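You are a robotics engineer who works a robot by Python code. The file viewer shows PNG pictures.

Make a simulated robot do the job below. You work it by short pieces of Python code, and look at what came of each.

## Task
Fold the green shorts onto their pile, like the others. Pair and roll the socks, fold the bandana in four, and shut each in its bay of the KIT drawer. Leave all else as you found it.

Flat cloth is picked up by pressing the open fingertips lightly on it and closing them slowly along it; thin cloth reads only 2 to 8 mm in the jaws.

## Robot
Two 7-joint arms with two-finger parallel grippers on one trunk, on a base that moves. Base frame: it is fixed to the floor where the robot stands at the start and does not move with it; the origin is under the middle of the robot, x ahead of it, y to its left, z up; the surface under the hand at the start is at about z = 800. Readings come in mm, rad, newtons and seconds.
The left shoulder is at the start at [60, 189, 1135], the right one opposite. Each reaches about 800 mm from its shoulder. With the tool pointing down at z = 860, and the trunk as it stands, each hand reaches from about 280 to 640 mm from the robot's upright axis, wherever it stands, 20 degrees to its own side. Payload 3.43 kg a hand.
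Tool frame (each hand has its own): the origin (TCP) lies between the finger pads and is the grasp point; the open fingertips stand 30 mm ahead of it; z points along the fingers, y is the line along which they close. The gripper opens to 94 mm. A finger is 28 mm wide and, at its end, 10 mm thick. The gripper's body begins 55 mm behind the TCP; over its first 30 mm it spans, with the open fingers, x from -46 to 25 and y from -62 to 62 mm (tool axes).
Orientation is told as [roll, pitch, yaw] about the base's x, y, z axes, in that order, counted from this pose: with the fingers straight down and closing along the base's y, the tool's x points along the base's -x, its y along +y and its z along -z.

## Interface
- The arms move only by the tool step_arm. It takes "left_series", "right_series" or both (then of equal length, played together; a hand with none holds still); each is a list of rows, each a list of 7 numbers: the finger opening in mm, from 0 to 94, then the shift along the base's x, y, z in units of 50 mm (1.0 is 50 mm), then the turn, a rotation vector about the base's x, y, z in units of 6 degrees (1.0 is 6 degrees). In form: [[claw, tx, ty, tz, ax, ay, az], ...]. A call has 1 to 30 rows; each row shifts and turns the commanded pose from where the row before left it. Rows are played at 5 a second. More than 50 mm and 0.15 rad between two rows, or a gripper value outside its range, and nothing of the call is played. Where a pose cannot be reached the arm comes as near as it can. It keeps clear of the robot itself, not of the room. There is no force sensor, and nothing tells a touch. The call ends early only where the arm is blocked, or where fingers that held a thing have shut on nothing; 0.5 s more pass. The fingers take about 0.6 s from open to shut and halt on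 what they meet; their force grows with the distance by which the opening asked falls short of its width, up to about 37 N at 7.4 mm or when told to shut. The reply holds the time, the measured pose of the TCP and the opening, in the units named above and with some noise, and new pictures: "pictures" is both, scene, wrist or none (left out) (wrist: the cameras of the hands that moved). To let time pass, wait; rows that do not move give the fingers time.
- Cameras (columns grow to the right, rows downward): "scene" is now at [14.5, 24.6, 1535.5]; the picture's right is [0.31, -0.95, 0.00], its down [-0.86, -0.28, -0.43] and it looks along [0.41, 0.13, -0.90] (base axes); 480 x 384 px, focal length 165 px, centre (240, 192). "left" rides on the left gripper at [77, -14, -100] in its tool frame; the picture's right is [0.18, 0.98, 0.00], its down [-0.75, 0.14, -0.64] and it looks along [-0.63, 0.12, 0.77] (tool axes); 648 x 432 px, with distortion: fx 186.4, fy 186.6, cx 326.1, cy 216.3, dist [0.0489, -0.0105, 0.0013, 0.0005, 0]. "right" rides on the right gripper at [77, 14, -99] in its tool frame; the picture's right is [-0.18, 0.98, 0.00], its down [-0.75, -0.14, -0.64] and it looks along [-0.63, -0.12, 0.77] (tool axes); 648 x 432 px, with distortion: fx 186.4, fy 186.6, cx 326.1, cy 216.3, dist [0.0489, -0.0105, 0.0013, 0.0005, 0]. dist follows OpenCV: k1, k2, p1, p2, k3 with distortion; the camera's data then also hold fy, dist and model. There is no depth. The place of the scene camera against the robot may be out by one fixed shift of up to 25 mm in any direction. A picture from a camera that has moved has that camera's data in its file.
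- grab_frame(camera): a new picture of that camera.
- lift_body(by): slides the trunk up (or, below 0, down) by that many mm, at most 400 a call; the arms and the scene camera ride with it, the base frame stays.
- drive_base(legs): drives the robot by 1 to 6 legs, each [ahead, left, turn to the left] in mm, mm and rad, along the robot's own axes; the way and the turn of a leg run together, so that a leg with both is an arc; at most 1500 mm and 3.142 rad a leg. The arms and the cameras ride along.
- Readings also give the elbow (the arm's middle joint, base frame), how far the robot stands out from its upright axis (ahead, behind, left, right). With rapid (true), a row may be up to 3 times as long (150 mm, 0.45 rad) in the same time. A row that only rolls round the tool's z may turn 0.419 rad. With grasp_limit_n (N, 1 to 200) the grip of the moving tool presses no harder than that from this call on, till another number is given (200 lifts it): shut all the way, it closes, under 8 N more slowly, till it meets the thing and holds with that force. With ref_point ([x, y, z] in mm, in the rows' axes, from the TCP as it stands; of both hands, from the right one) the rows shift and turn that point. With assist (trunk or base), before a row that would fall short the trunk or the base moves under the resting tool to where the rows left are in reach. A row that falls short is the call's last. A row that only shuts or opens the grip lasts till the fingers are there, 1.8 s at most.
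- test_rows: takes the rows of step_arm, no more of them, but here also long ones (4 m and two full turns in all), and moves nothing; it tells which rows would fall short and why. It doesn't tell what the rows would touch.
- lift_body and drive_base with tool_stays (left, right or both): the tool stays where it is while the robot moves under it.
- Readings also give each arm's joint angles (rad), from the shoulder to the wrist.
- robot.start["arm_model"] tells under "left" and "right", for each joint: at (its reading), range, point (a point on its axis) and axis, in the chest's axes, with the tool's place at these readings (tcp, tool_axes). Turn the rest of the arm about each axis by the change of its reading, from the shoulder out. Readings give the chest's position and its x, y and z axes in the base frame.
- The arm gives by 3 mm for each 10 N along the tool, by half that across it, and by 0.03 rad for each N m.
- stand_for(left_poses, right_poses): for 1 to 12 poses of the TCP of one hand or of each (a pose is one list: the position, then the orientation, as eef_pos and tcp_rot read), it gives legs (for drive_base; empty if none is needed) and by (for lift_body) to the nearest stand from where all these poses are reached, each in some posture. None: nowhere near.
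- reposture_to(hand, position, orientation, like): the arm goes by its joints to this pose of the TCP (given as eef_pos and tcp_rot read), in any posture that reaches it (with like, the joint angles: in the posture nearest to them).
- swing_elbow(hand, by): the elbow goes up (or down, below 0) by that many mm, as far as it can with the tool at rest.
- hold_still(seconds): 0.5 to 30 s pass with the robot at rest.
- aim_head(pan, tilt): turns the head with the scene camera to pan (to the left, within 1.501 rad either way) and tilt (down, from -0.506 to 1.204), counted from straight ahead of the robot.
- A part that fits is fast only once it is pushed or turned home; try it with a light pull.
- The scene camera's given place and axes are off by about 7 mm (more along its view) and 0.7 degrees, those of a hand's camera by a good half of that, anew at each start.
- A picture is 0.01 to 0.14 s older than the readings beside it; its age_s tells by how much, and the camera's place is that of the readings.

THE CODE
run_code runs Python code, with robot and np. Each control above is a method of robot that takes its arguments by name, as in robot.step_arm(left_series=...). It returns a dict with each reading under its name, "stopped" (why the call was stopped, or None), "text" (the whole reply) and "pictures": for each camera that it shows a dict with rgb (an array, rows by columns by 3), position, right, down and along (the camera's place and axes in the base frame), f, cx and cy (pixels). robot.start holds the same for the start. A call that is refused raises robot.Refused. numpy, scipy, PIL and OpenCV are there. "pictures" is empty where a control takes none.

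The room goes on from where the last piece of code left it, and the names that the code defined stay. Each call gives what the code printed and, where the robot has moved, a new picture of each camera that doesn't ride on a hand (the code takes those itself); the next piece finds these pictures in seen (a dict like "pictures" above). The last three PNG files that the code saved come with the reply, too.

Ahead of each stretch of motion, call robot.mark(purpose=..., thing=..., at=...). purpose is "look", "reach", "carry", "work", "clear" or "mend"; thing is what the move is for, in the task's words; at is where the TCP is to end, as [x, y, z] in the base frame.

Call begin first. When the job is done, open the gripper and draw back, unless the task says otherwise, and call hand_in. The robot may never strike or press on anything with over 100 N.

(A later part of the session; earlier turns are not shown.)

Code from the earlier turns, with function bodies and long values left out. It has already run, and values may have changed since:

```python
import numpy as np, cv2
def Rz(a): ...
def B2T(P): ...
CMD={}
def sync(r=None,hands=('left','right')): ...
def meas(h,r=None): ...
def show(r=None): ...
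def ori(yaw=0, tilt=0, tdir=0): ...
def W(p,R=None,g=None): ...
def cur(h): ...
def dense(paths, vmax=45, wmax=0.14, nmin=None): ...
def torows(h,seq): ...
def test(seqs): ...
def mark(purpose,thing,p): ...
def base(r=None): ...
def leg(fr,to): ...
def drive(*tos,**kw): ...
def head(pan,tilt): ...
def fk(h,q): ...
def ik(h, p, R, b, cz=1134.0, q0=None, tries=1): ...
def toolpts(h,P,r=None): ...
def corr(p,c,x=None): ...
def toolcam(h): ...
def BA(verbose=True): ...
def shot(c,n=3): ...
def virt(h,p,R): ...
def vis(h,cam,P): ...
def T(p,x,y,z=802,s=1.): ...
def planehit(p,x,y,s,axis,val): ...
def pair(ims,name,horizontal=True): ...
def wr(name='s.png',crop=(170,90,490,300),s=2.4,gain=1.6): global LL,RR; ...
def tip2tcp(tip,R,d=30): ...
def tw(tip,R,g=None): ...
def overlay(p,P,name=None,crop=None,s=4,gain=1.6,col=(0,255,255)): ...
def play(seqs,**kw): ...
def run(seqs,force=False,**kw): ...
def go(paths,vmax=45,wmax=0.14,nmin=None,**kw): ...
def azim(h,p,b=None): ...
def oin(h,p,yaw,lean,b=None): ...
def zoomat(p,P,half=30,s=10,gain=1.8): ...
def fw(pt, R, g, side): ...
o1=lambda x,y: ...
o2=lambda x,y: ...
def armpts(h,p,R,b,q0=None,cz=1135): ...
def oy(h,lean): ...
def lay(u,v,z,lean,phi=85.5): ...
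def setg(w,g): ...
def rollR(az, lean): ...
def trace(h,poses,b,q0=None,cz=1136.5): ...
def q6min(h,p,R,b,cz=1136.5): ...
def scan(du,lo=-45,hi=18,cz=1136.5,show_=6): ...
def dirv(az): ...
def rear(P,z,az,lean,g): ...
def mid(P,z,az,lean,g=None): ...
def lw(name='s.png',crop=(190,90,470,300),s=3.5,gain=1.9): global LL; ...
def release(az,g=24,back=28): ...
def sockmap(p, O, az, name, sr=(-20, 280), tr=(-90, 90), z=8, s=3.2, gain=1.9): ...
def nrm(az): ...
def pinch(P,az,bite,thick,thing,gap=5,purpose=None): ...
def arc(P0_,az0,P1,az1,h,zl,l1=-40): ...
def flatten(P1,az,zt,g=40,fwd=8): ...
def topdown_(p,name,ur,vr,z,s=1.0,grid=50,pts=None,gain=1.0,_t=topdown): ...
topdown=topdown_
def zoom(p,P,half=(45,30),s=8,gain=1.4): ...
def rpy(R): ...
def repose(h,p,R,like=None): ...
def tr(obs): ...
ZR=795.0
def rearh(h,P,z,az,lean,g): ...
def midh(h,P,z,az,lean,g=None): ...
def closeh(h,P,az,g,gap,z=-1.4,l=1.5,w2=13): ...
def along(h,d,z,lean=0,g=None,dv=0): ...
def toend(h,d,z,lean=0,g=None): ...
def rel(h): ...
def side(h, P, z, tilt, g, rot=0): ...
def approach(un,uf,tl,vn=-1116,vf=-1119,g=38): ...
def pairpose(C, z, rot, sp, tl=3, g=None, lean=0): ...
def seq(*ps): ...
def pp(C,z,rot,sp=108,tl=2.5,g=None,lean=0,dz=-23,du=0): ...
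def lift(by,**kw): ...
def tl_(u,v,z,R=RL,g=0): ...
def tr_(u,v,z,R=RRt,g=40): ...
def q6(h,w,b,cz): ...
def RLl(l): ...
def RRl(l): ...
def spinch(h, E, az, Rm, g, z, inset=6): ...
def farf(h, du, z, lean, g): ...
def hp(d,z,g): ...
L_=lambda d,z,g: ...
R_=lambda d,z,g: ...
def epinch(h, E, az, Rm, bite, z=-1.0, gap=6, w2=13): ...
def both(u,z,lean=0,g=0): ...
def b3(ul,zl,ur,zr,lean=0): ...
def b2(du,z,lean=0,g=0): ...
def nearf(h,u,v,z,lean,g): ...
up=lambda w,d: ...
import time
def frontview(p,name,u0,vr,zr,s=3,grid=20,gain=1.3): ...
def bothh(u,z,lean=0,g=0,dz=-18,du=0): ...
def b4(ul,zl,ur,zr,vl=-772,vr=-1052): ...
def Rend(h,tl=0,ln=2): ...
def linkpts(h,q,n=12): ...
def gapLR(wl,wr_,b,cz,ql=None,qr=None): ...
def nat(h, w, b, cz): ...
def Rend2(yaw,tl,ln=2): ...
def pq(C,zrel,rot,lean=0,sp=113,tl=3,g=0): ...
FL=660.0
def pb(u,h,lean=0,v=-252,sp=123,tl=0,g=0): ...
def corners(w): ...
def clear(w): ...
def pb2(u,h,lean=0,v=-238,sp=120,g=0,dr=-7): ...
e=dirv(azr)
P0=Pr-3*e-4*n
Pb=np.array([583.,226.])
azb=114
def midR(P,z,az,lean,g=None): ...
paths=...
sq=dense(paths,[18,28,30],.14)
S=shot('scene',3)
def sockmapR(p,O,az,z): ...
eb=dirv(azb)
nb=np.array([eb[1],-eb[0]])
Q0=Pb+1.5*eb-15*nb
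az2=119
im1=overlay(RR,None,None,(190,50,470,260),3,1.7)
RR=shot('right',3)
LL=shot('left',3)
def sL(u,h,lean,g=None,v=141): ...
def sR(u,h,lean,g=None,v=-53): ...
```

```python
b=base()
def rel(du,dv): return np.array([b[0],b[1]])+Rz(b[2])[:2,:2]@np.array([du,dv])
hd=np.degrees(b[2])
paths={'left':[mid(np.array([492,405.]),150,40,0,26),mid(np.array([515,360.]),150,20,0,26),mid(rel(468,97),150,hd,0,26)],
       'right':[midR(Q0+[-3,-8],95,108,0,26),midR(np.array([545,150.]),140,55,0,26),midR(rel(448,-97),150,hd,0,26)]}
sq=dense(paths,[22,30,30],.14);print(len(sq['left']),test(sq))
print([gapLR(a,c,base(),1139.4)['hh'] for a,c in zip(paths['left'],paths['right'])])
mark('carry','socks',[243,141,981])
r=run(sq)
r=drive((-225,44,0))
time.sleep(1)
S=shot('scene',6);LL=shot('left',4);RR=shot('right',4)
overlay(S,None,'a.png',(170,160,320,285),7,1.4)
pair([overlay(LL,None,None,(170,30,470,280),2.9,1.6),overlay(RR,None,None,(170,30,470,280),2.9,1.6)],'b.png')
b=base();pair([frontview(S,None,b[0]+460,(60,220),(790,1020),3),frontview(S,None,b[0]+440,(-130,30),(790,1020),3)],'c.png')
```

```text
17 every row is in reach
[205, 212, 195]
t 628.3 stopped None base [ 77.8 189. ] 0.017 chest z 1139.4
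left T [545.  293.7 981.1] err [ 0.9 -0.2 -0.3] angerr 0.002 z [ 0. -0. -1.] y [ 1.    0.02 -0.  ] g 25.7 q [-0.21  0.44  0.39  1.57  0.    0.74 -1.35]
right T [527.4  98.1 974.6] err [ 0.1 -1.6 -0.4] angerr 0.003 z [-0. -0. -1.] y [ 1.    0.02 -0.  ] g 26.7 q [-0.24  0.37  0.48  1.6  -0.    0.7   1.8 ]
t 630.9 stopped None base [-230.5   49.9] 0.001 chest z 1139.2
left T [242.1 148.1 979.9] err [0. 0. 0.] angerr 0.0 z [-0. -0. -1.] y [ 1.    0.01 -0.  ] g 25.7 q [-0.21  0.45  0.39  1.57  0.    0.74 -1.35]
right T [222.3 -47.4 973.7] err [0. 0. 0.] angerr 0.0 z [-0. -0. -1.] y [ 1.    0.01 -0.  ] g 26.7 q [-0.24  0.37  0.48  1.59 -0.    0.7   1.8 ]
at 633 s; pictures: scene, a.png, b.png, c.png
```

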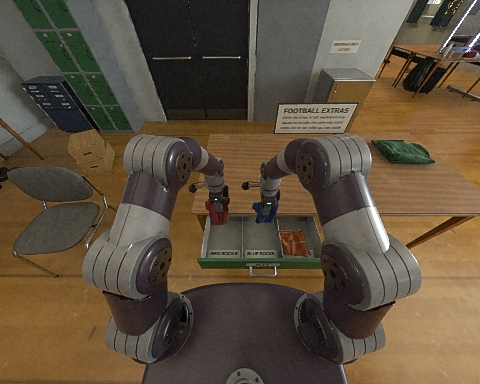

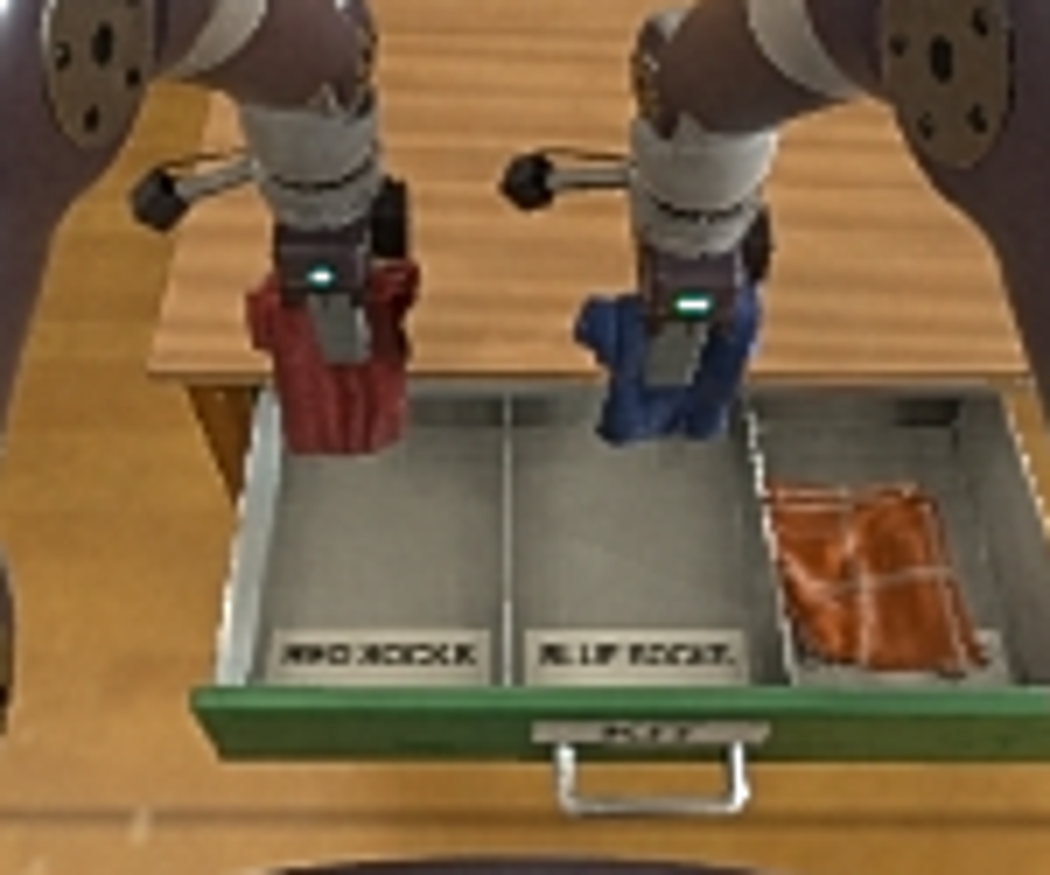

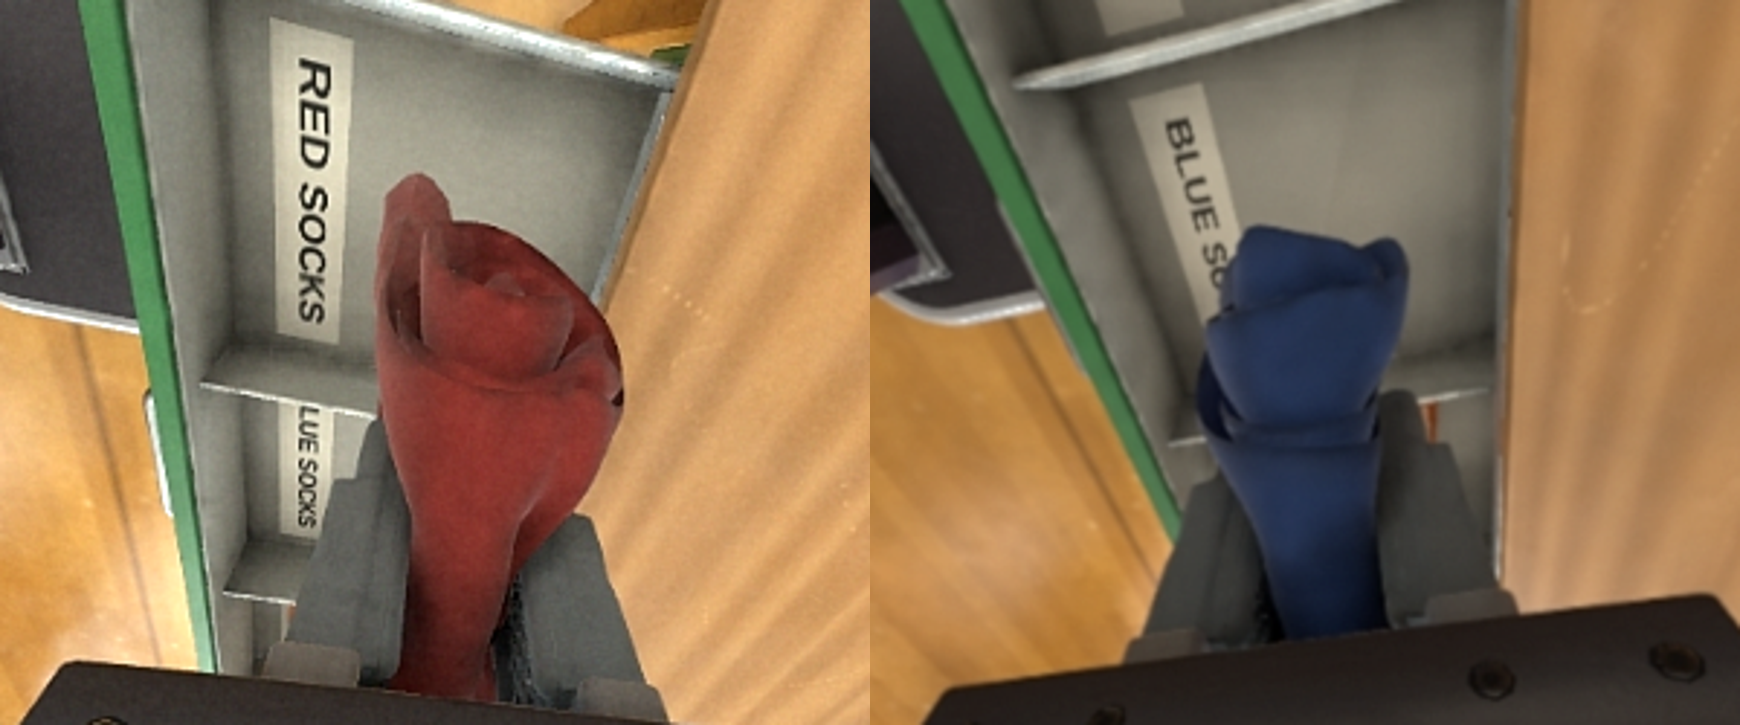

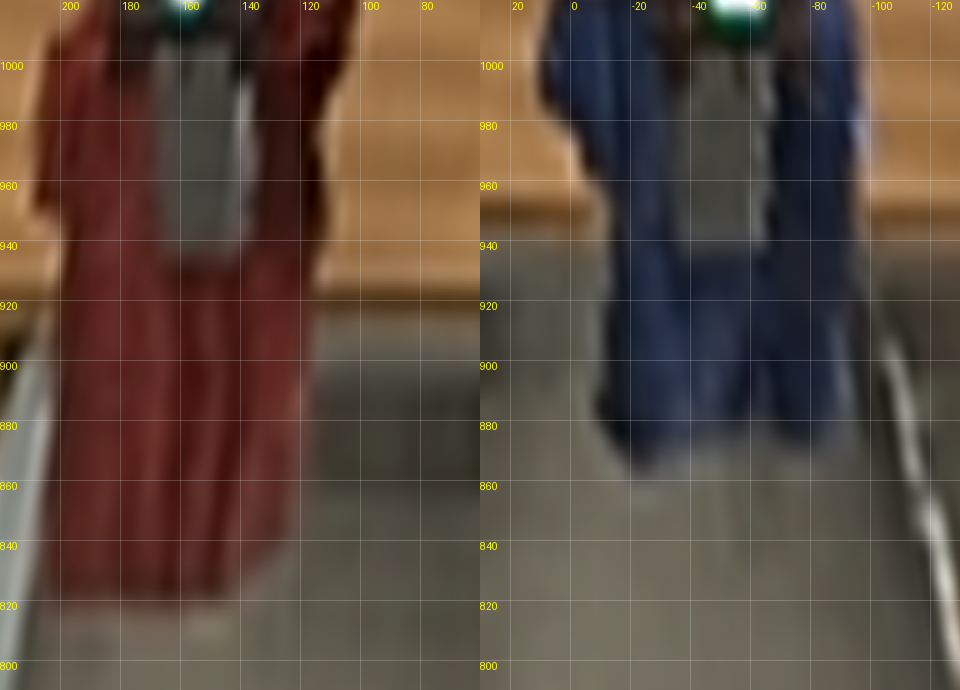

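```python
for nm,p,z in (('L',LL,FL),('R',RR,FL-6.4)): pass
pair([topdown(LL,None,(60,330),(20,260),FL,2.6,20,gain=1.5),topdown(RR,None,(60,330),(-170,70),FL-6.4,2.6,20,gain=1.5)],'c.png')
vL,vR=137,-57
pl=[sL(250,200,0,26,vL+3),sL(255,134,0,26,vL),sL(254,119,0,26,vL),sL(235,95,0,26,vL),sL(195,55,-6,26,vL),sL(164,26,-17,26,vL),sL(161,17,-21,26,vL)]
pr=[sR(222,190,0,26,vR+3),sR(224,110,0,26,vR),sR(224,86,0,26,vR),sR(221,69,0,26,vR),sR(202,48,-2,26,vR),sR(181,25,-8,26,vR),sR(176,14,-12,26,vR)]
sq=dense({'left':pl,'right':pr},[32,26,14,14,16,14,8],.12);print(len(sq['left']),test(sq))
mark('carry','socks',pl[-1][0])
r=run(sq)
S=shot('scene',5);LL=shot('left',4);RR=shot('right',4)
overlay(S,None,'a.png',(180,180,310,285),8,1.4)
pair([overlay(LL,None,None,(170,30,470,280),2.9,1.8),overlay(RR,None,None,(170,30,470,280),2.9,1.8)],'b.png')
```

```text
22 every row is in reach
t 638.1 stopped None base [-230.7   49.8] 0.001 chest z 1139.7
left T [169.8 135.9 706.6] err [-2.  -1.1  1.6] angerr 0.006 z [-0.36  0.   -0.93] y [ 0.93  0.   -0.36] g 25.7 q [-0.24  1.21  0.46  1.14  0.13  0.68 -1.44]
right T [180.  -57.8 697.7] err [-2.3 -0.8  0.8] angerr 0.002 z [-0.21 -0.   -0.98] y [ 0.98  0.   -0.21] g 26.7 q [-0.21  1.12  0.58  1.17  0.1   0.46  1.69]
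at 642 s; pictures: scene, c.png, a.png, b.png
```

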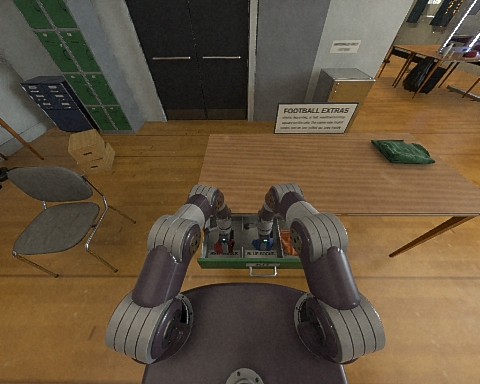

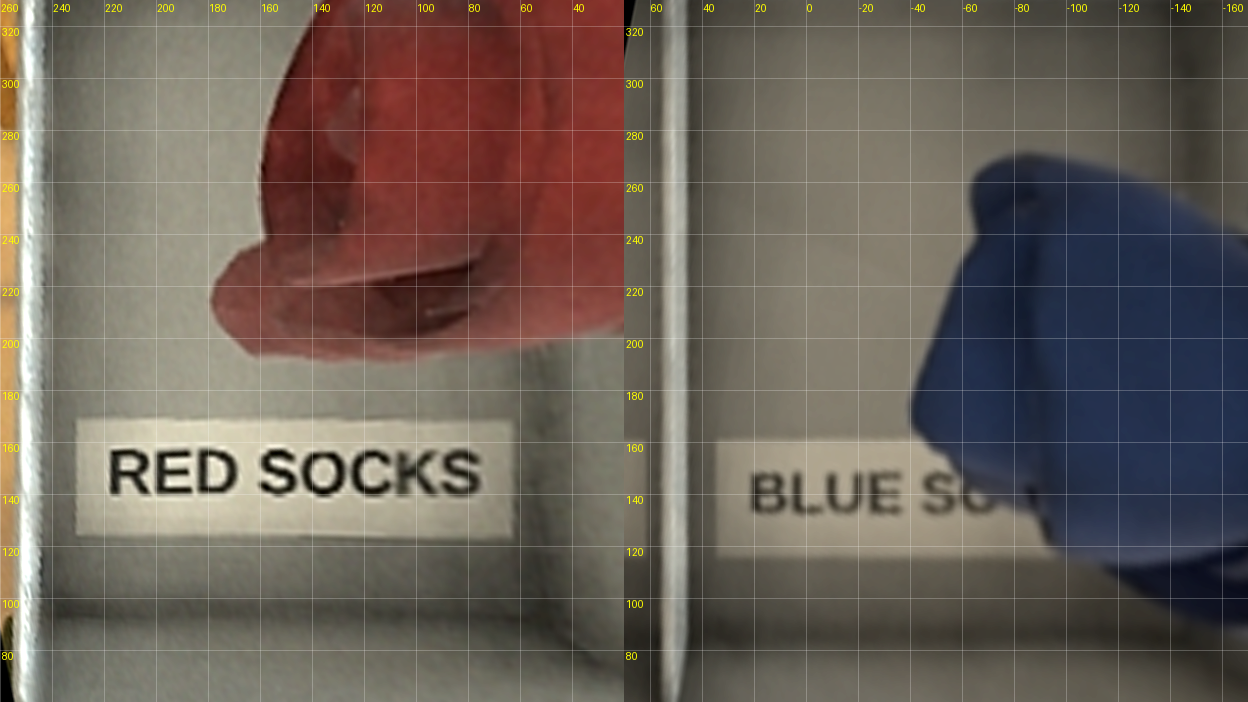

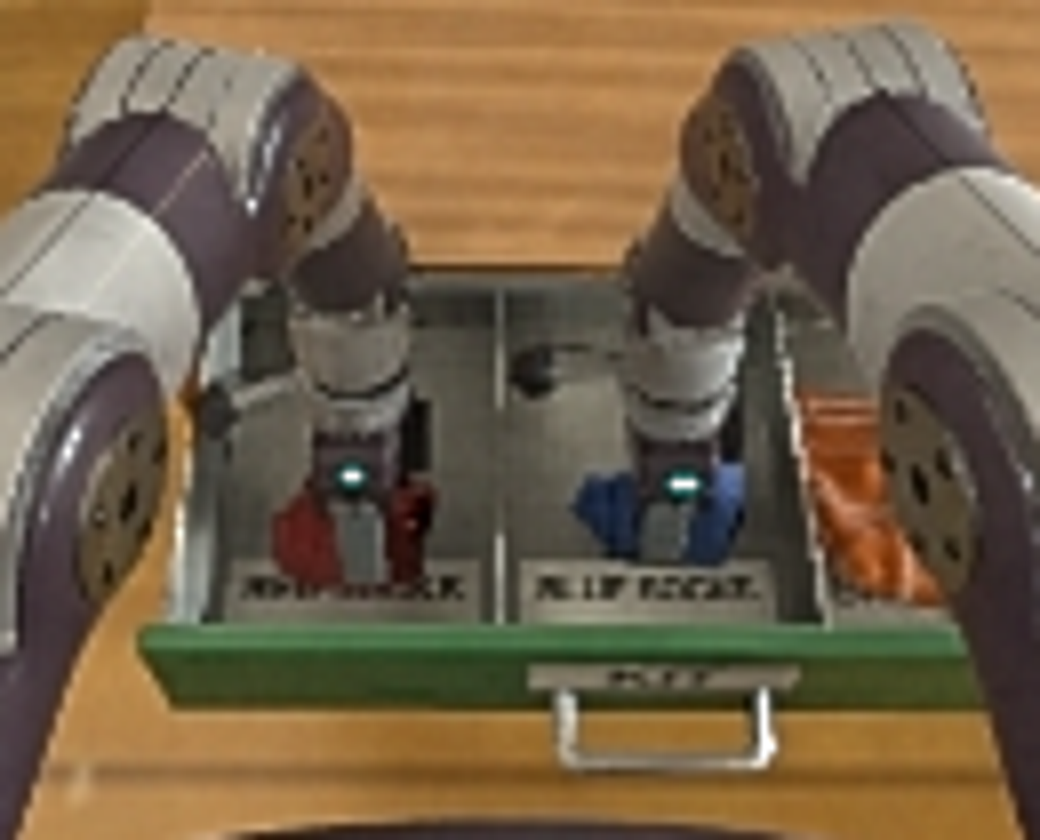

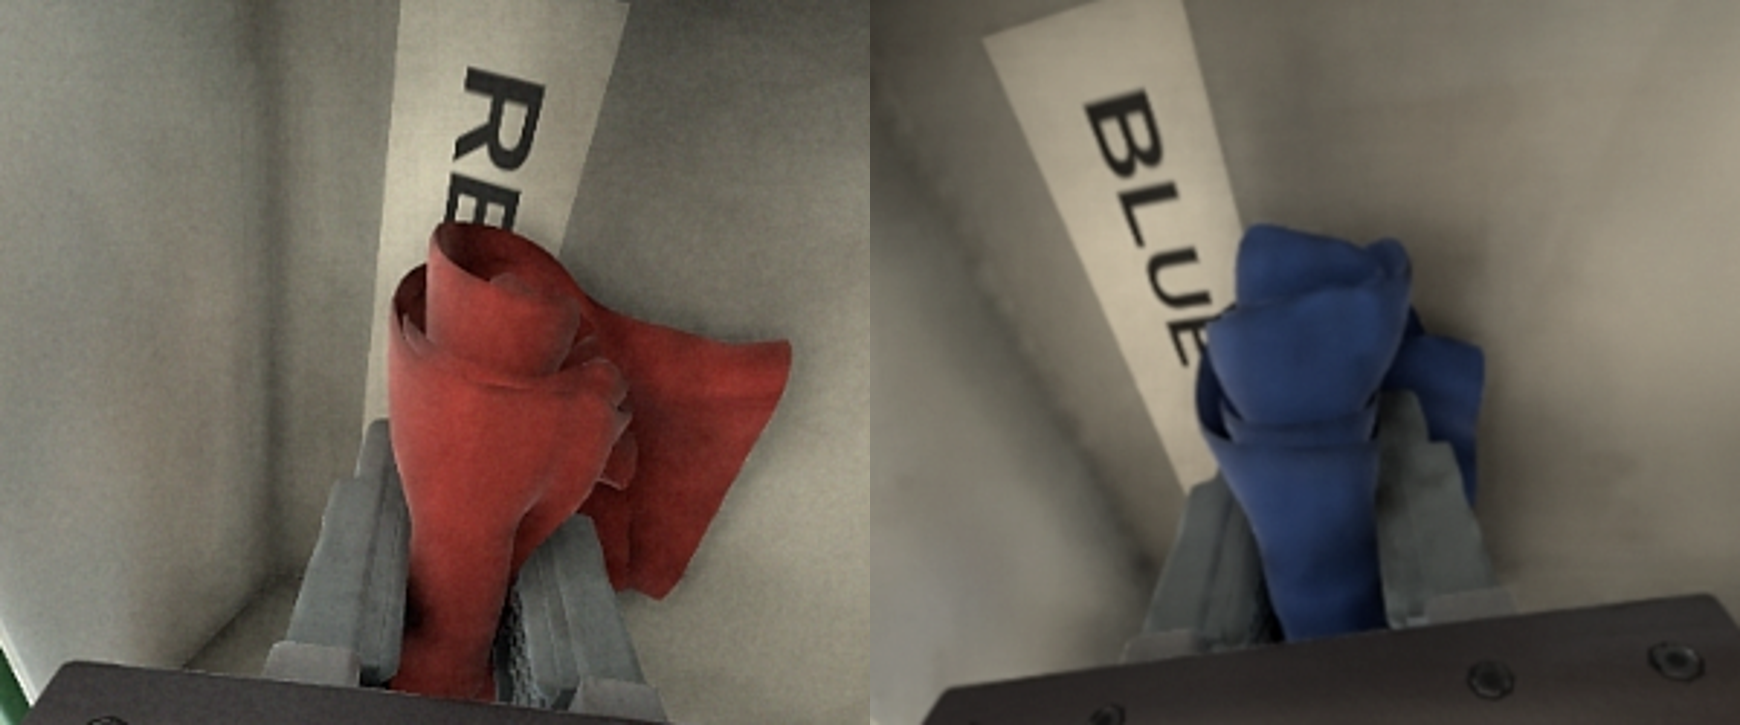

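```python
mark('clear','socks',sL(186,25,-21,76,vL)[0])
r=go({'left':[sL(186,25,-21,76,vL)],'right':[sR(202,20,-12,78,vR)]},nmin=[4],grasp_limit_n=200)
LL=shot('left',4);RR=shot('right',4)
pair([overlay(LL,None,None,(190,70,470,280),3.1,1.8),overlay(RR,None,None,(190,70,470,280),3.1,1.8)],'b.png')
```

```text
t 644.8 stopped None base [-230.7   49.8] 0.001 chest z 1139.6
left T [194.3 135.4 714. ] err [-2.5 -1.6  1. ] angerr 0.006 z [-0.36  0.   -0.93] y [ 0.93  0.01 -0.36] g 75.6 q [-0.23  1.25  0.4   1.07  0.11  0.77 -1.43]
right T [205.4 -57.2 703.6] err [-2.8 -0.2  0.7] angerr 0.002 z [-0.21  0.   -0.98] y [ 0.98 -0.   -0.21] g 77.8 q [-0.2   1.17  0.52  1.1   0.08  0.55  1.7 ]
at 645 s; pictures: scene, b.png
```

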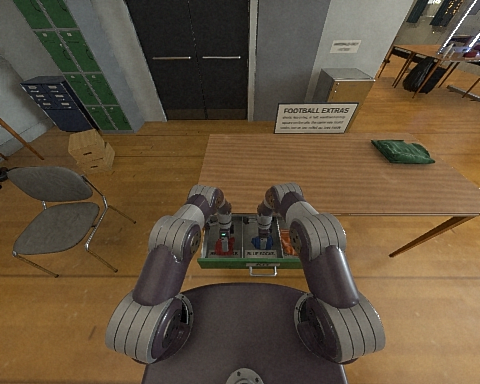

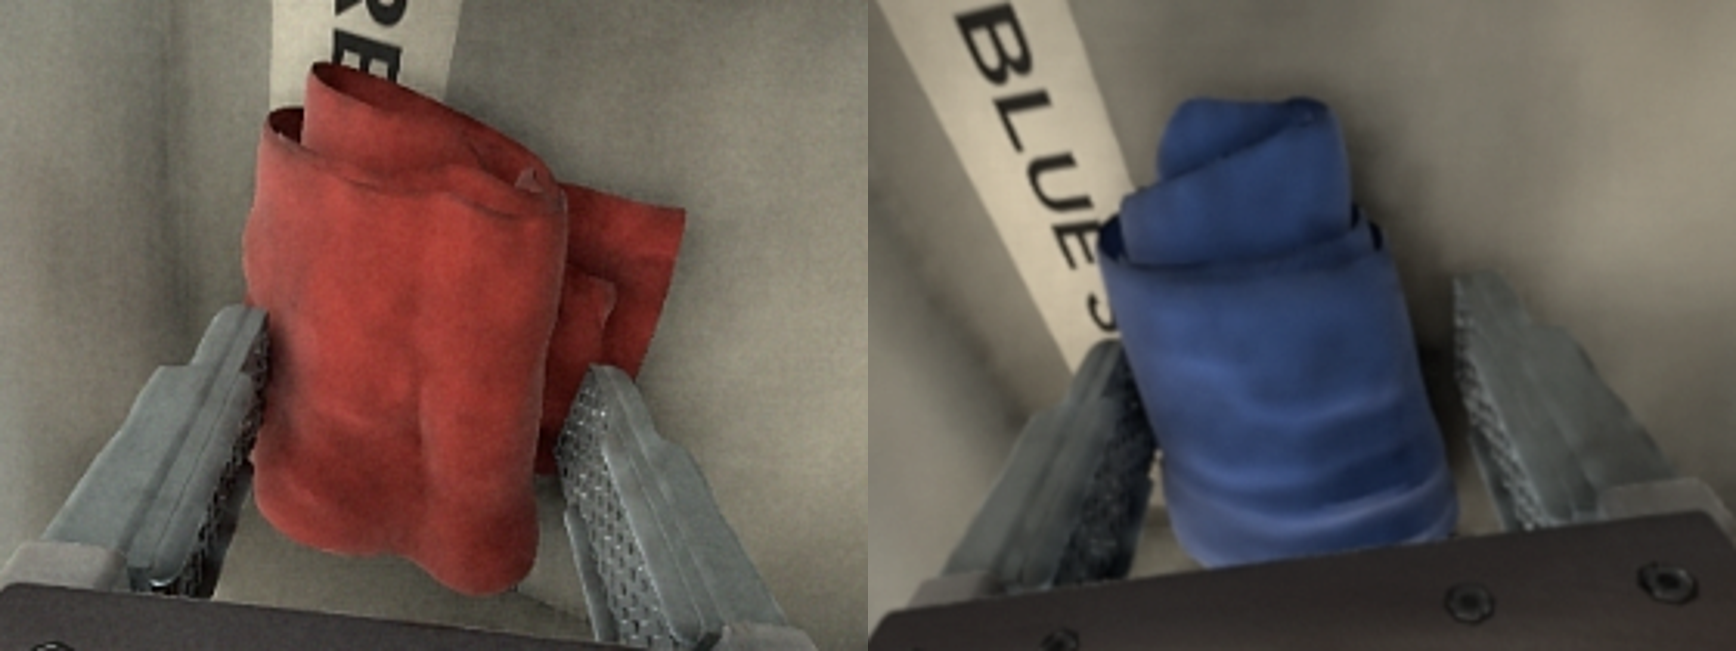

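```python
pl=[sL(193,56,-18,88,vL),sL(190,120,-8,88,vL),sL(185,215,0,80,vL+15)]
pr=[sR(203,52,-9,92,vR),sR(195,115,-4,80,vR),sR(165,200,0,50,vR)]
sq=dense({'left':pl,'right':pr},[14,24,32],.12);print(len(sq['left']),test(sq))
mark('clear','socks',pl[-1][0])
r=run(sq)
S=shot('scene',5);LL=shot('left',4);RR=shot('right',4)
overlay(S,None,'a.png',(185,190,335,285),7,1.4)
pair([overlay(LL,None,None,(230,90,430,250),4.3,1.8),overlay(RR,None,None,(260,90,460,250),4.3,1.8)],'b.png')
pair([topdown(LL,None,(80,320),(30,250),FL+12,3,20,gain=1.6),topdown(RR,None,(80,320),(-165,55),FL+6,3,20,gain=1.6)],'c.png')
```

```text
10 every row is in reach
t 647.4 stopped None base [-230.7   49.8] 0.001 chest z 1139.4
left T [183.4 151.  905.6] err [-1.6 -1.   0.6] angerr 0.004 z [ 0.  0. -1.] y [ 1. -0.  0.] g 81.8 q [-0.24  0.42  0.57  1.72 -0.01  0.43 -1.32]
right T [162.8 -57.1 883.8] err [-2.2 -0.1  0.2] angerr 0.004 z [ 0.  0. -1.] y [1. 0. 0.] g 49.7 q [-0.25  0.39  0.67  1.73  0.    0.34  1.82]
at 647 s; pictures: scene, a.png, b.png, c.png
```

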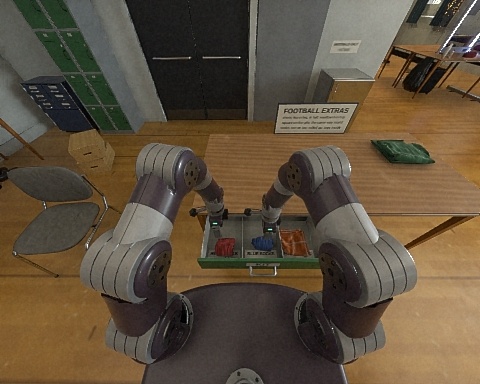

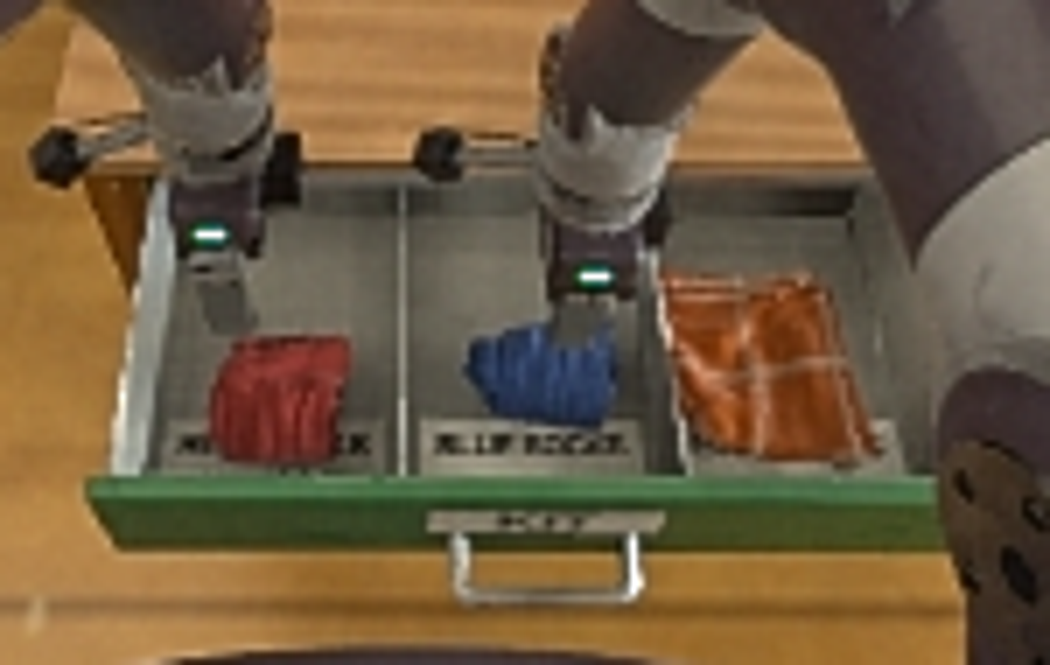

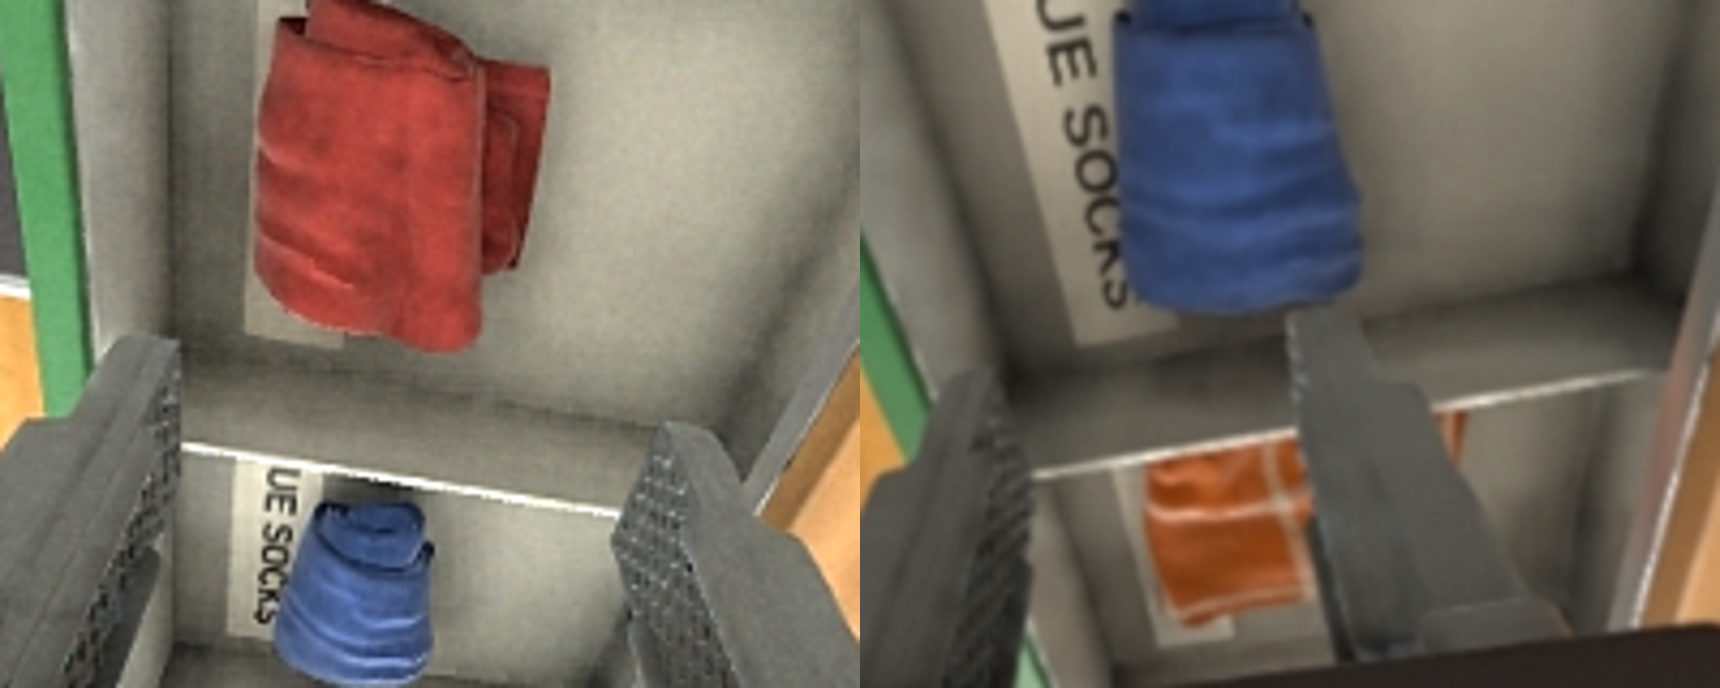

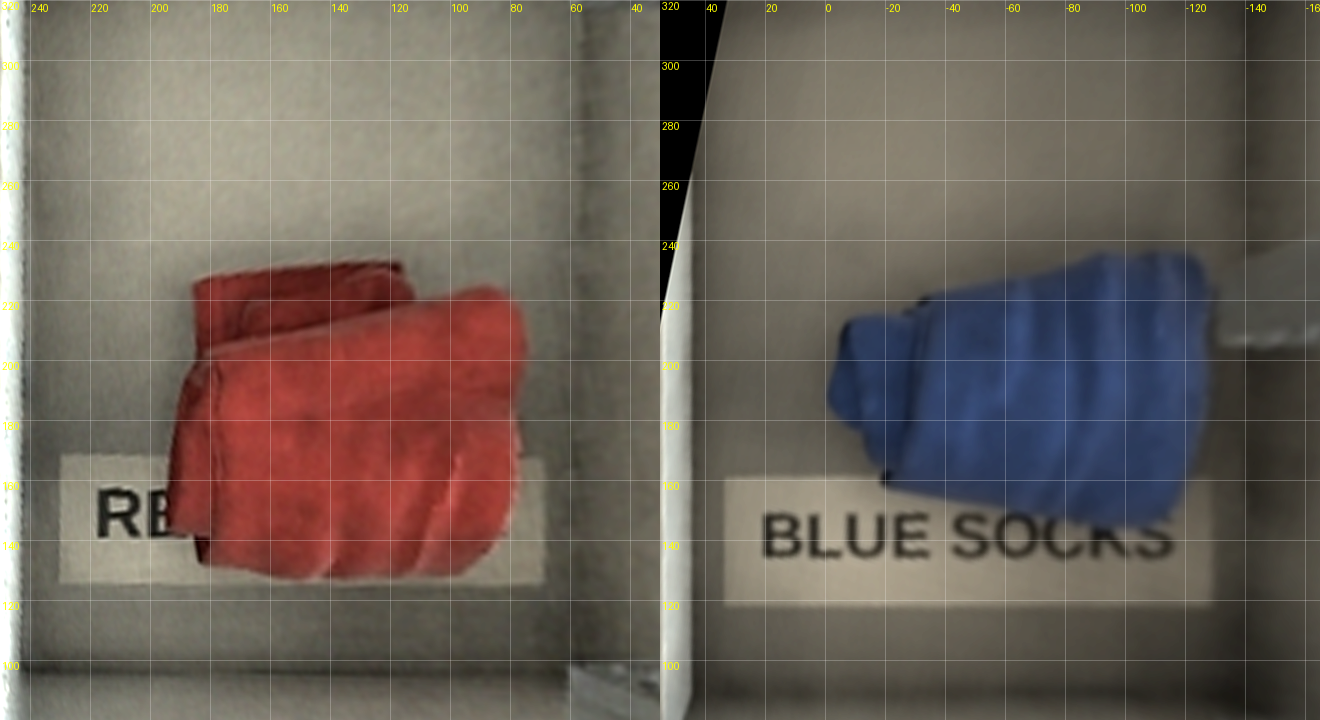

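```python
pair([topdown(LL,None,(-10,130),(-140,40),685,4,10,gain=1.3),topdown(RR,None,(-10,130),(-140,40),679,4,10,gain=1.3)],'a.png')
def pushw(ub,lean,v=-50,g=0,zb=678.5,dn=17):
    # far edge of the fingers touches the bar's front (ub = front of the bar), tips dn below the bar's middle
    R=ori(0,lean,0);c=np.array([ub,v,zb])
    return W(c+R@np.array([14,0,dn-30.]),R,g)
for bu in (-310,-340,-370):
    out=[]
    q=np.array([-.25,.9,.7,1.4,0,.25,.2])
    for ub,l in ((5,0),(22,0),(100,3),(180,8),(270,13)):
        w=pushw(ub,l);e_,q=ik('right',w[0],w[1],(bu,50,0),1139.4,q);out.append((round(e_,1),np.round(q[[3,4,5]],2).tolist()))
    print(bu,out)
w=pushw(24,0);print(np.round(corners(w).max(0)),np.round(corners(w).min(0)))
w=pushw(268,13);print(np.round(corners(w).max(0)),np.round(corners(w).min(0)))
```

```text
-310 [(np.float64(0.0), [1.51, 0.0, -0.17]), (np.float64(0.0), [1.47, 0.0, -0.12]), (np.float64(0.0), [1.19, -0.2, 0.07]), (np.float64(0.0), [1.01, -0.19, 0.17]), (np.float64(0.0), [0.76, -0.14, 0.32])]
-340 [(np.float64(0.0), [1.45, 0.0, -0.08]), (np.float64(0.0), [1.41, 0.01, -0.03]), (np.float64(0.0), [1.22, -0.11, 0.12]), (np.float64(0.0), [1.01, -0.13, 0.23]), (np.float64(0.0), [0.69, -0.1, 0.43])]
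-370 [(np.float64(0.0), [1.41, 0.06, -0.01]), (np.float64(0.0), [1.37, -0.01, 0.04]), (np.float64(0.0), [1.17, -0.06, 0.2]), (np.float64(0.0), [0.94, -0.09, 0.33]), (np.float64(0.0), [0.52, -0.07, 0.61])]
[ 56.  12. 776.] [ -15. -112.  746.]
[284.  12. 781.] [ 208. -112.  736.]
at 647 s; pictures: a.png
```

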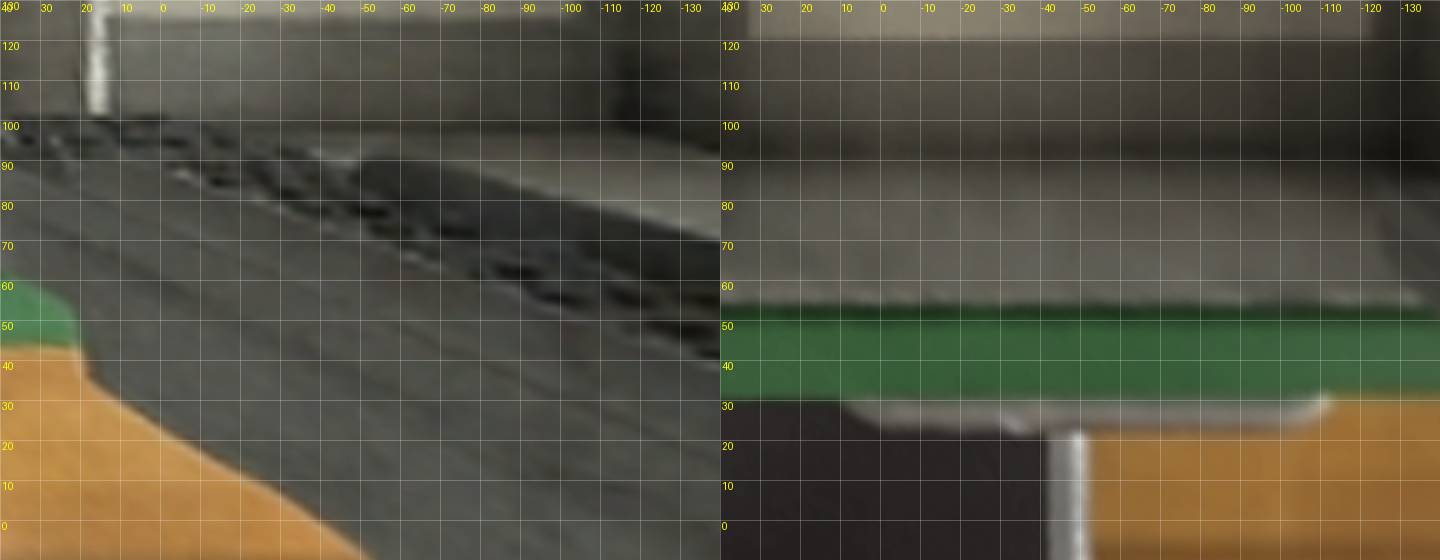

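```python
for bu,bv in ((-280,50),(-300,50),(-320,50),(-300,20),(-320,0)):
    out=[]
    q=np.array([-.8,.9,.6,1.4,0,.25,.9])
    for ub,l in ((10,0),(28,0),(100,2),(180,6),(278,10)):
        w=pushw(ub,l,-45,0,684.5);e_,q=ik('left',w[0],w[1],(bu,bv,0),1139.4,q);out.append((round(float(e_),1),np.round(q[[0,3,4,5]],2).tolist()))
        if ub==10: La,_=linkpts('left',q);near=La[(La[:,2]<20)&(La[:,2]>-215)];dd=np.round(near[np.argmin(near[:,0])])
    print(bu,bv,out,dd)
```

```text
-280 50 [(0.0, [-0.92, 1.33, 0.02, 0.12]), (0.0, [-0.88, 1.3, 0.01, 0.15]), (0.0, [-0.76, 1.15, -0.08, 0.28]), (0.0, [-0.66, 0.95, -0.16, 0.4]), (0.0, [-0.56, 0.54, -0.14, 0.69])] [239. -47.   4.]
-300 50 [(0.0, [-0.87, 1.3, 0.01, 0.16]), (0.0, [-0.84, 1.26, 0.01, 0.2]), (0.0, [-0.72, 1.1, -0.07, 0.33]), (0.0, [-0.63, 0.88, -0.13, 0.46]), (3.6, [-0.54, 0.34, -0.12, 0.86])] [251. -42.   1.]
-320 50 [(0.0, [-0.83, 1.26, 0.01, 0.2]), (0.0, [-0.8, 1.22, 0.01, 0.24]), (0.0, [-0.69, 1.05, -0.06, 0.38]), (0.0, [-0.61, 0.8, -0.11, 0.53]), (15.6, [-0.52, 0.34, -0.11, 0.83])] [262. -36.  -2.]
-300 20 [(0.0, [-0.82, 1.36, 0.02, 0.09]), (0.0, [-0.78, 1.32, 0.01, 0.13]), (0.0, [-0.67, 1.16, -0.08, 0.26]), (0.0, [-0.58, 0.95, -0.15, 0.39]), (0.0, [-0.5, 0.52, -0.13, 0.71])] [259. -26.   5.]
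-320 0 [(0.0, [-0.74, 1.35, 0.02, 0.09]), (0.0, [-0.7, 1.32, 0.01, 0.13]), (0.0, [-0.6, 1.15, -0.07, 0.27]), (0.0, [-0.52, 0.92, -0.13, 0.41]), (0.0, [-0.45, 0.39, -0.1, 0.82])] [276.  -9.   5.]
at 647 s; pictures: none, as the robot has not moved
```

```python
mark('reach','KIT drawer',pushw(12,0,-45,0,684.5)[0])
r=drive((-286,50,0))
b=base()
pl=[W([75,80,880],ori(-52,0,0),50),W([10,-25,800],ori(-10,0,0),22),up(pushw(12,0,-45,14,684.5),[0,0,45]),pushw(13,0,-45,14,684.5)]
pr=[tr_(b[0]+400,-190,95,ori(-55,0,0),55),tr_(b[0]+400,-250,100,ori(-25,0,0),60),tr_(b[0]+400,-255,100,ori(-20,0,0),60),tr_(b[0]+400,-255,100,ori(-20,0,0),60)]
print([gapLR(a,c,b,1139.4) for a,c in zip(pl,pr)])
sq=dense({'left':pl,'right':pr},[35,35,28,20],.14);print(len(sq['left']),test(sq))
```

```text
t 648.8 stopped None base [-283.8   46.2] 0.004 chest z 1139.5
left T [125.6 150.9 906.8] err [0. 0. 0.] angerr 0.0 z [ 0.  0. -1.] y [ 1. -0.  0.] g 81.8 q [-0.24  0.42  0.57  1.72 -0.01  0.43 -1.32]
right T [104.8 -57.4 885.1] err [0. 0. 0.] angerr 0.0 z [ 0.  0. -1.] y [1. 0. 0.] g 49.7 q [-0.25  0.39  0.67  1.74  0.    0.34  1.82]
[{'e': (np.float64(0.0), np.float64(0.0)), 'q6': (np.float64(0.31), np.float64(0.44)), 'q7': (np.float64(-0.44), np.float64(0.83)), 'ff': 276, 'fh': 273, 'hf': 276, 'hh': 273}, {'e': (np.float64(0.0), np.float64(0.0)), 'q6': (np.float64(0.2), np.float64(0.48)), 'q7': (np.float64(0.65), np.float64(0.14)), 'ff': 259, 'fh': 249, 'hf': 278, 'hh': 249}, {'e': (np.float64(0.0), np.float64(0.0)), 'q6': (np.float64(0.15), np.float64(0.48)), 'q7': (np.float64(0.88), np.float64(0.04)), 'ff': 253, 'fh': 243, 'hf': 302, 'hh': 243}, {'e': (np.float64(0.0), np.float64(0.0)), 'q6': (np.float64(0.11), np.float64(0.48)), 'q7': (np.float64(0.87), np.float64(0.04)), 'ff': 261, 'fh': 252, 'hf':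 331, 'hh': 253}]
17 every row is in reach
at 649 s; pictures: scene
```

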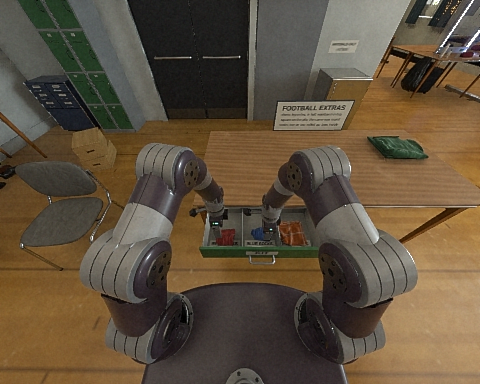

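```python
r=go({'left':pl[:3],'right':pr[:3]},vmax=[35,35,28])
LL=shot('left',4)
pair([overlay(LL,None,None,(170,60,490,290),2.8,1.4),topdown(LL,None,(-30,100),(-130,30),684.5,4.6,10,gain=1.3)],'a.png')
```

```text
t 652.1 stopped None base [-283.9   46.2] 0.004 chest z 1139.7
left T [ -1.1 -46.1 741.2] err [ 0.9 -1.1 -1.3] angerr 0.004 z [ 0.  0. -1.] y [0. 1. 0.] g 13.8 q [-0.9   0.88  0.67  1.43 -0.01  0.16  0.91]
right T [ 117.8 -255.8  923.6] err [ 1.6 -0.8 -1.4] angerr 0.005 z [-0.  0. -1.] y [0.34 0.94 0.  ] g 58.6 q [0.32 0.35 0.59 1.72 0.   0.48 0.02]
at 652 s; pictures: scene, a.png
```

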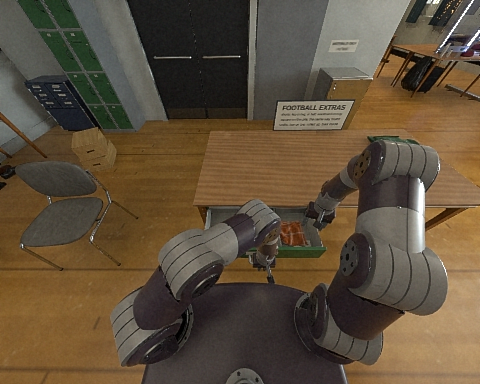

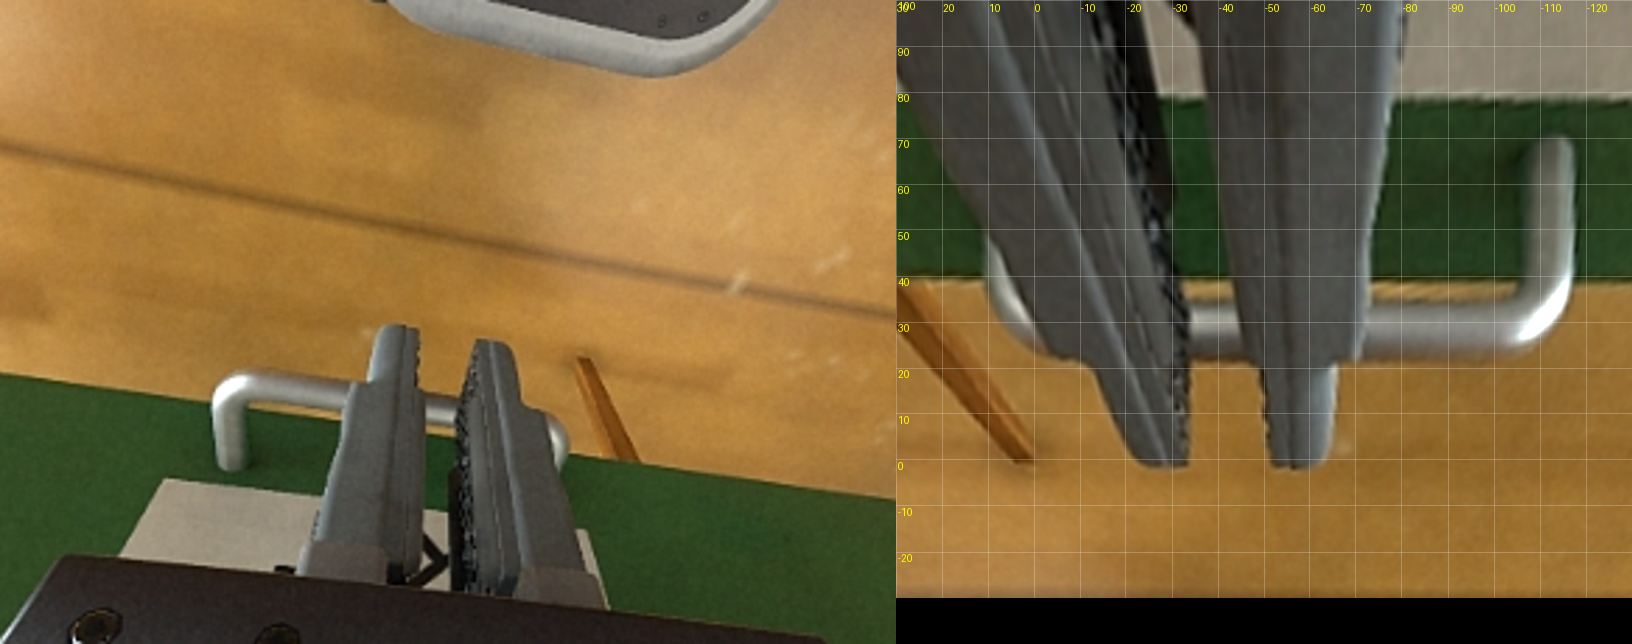

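```python
pw=lambda ub,l: pushw(ub,l,-50,14,684.5)
wp=[up(pw(13,0),[0,0,14]),pw(17,0),pw(30,0),pw(100,2),pw(180,6),pw(240,9),pw(259,10)]
sq=dense({'left':wp},[16,8,7,15,18,15,7],.12);print(len(sq['left']),test(sq))
mark('work','KIT drawer',pw(267,10)[0])
r=run(sq)
LL=shot('left',4);S=shot('scene',4)
pair([overlay(LL,None,None,(170,60,490,290),2.8,1.6),overlay(S,None,None,(180,180,340,270),5.5,1.4)],'a.png')
```

```text
23 every row is in reach
t 657.1 stopped None base [-283.9   46.2] 0.004 chest z 1139.8
left T [243.  -50.5 693.4] err [ 0.1 -0.5 -1.5] angerr 0.006 z [ 0.17  0.   -0.99] y [0. 1. 0.] g 13.5 q [-0.58  1.6   0.17  0.62 -0.16  0.62  0.71]
right T [ 118.  -256.   923.8] err [ 1.8 -1.  -1.2] angerr 0.005 z [-0.  0. -1.] y [0.34 0.94 0.  ] g 58.6 q [0.32 0.35 0.59 1.72 0.   0.48 0.02]
at 657 s; pictures: scene, a.png
```

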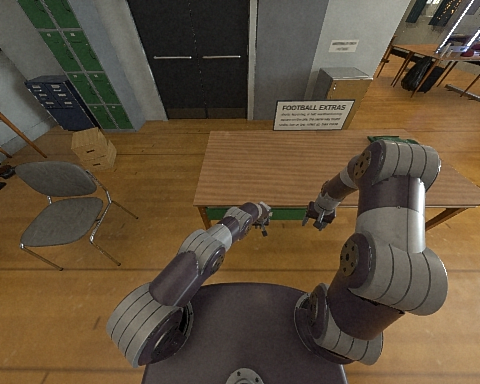

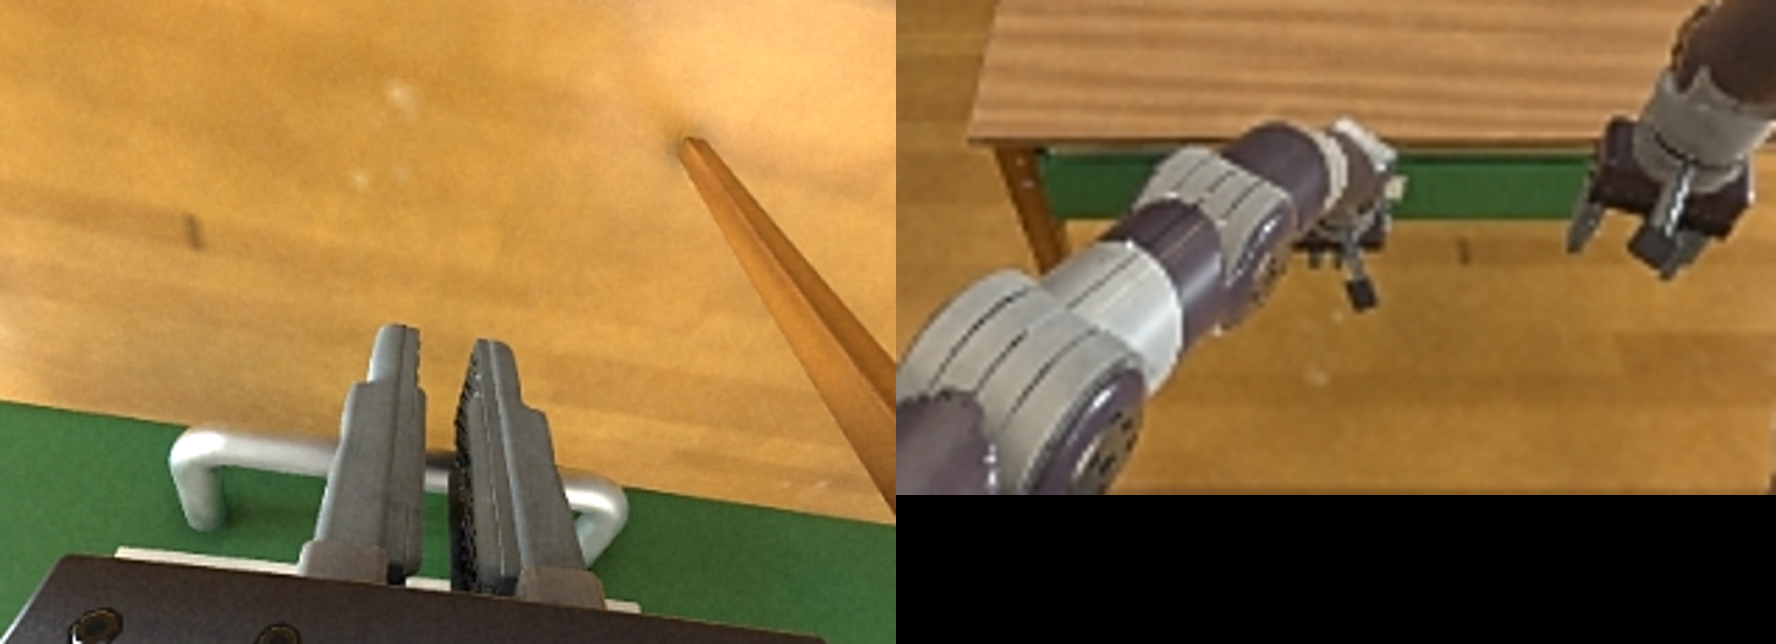

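```python
for ub in (269,273,277,281):
    r=go({'left':[pw(ub,10)]},vmax=4)
    pm,_=meas('left',r);err=B2T(pm-CMD['left']['p'])
    if err[0]<-2.0: break
LL=shot('left',4)
pair([overlay(LL,None,None,(170,140,490,290),2.8,1.6),topdown(LL,None,(230,340),(-130,30),684.5,4.6,10,gain=1.5)],'a.png')
```

```text
t 658.4 stopped None base [-283.9   46.2] 0.004 chest z 1139.7
left T [252.7 -50.2 693.6] err [-0.3 -0.2 -1.3] angerr 0.006 z [ 0.17  0.   -0.99] y [0. 1. 0.] g 13.8 q [-0.57  1.67  0.11  0.55 -0.15  0.67  0.68]
right T [ 118.  -256.   923.7] err [ 1.8 -1.  -1.3] angerr 0.005 z [-0.  0. -1.] y [0.34 0.94 0.  ] g 58.6 q [0.32 0.35 0.59 1.72 0.   0.48 0.02]
t 658.8 stopped None base [-283.9   46.2] 0.004 chest z 1139.5
left T [254.5 -50.7 693.3] err [-2.5 -0.7 -1.6] angerr 0.01 z [ 0.17  0.   -0.99] y [-0.  1.  0.] g 13.8 q [-0.57  1.7   0.09  0.52 -0.14  0.7   0.67]
right T [ 117.  -255.9  924.5] err [ 0.8 -0.9 -0.5] angerr 0.005 z [-0.  0. -1.] y [0.34 0.94 0.  ] g 58.6 q [0.32 0.35 0.59 1.72 0.   0.48 0.02]
at 659 s; pictures: scene, a.png
```

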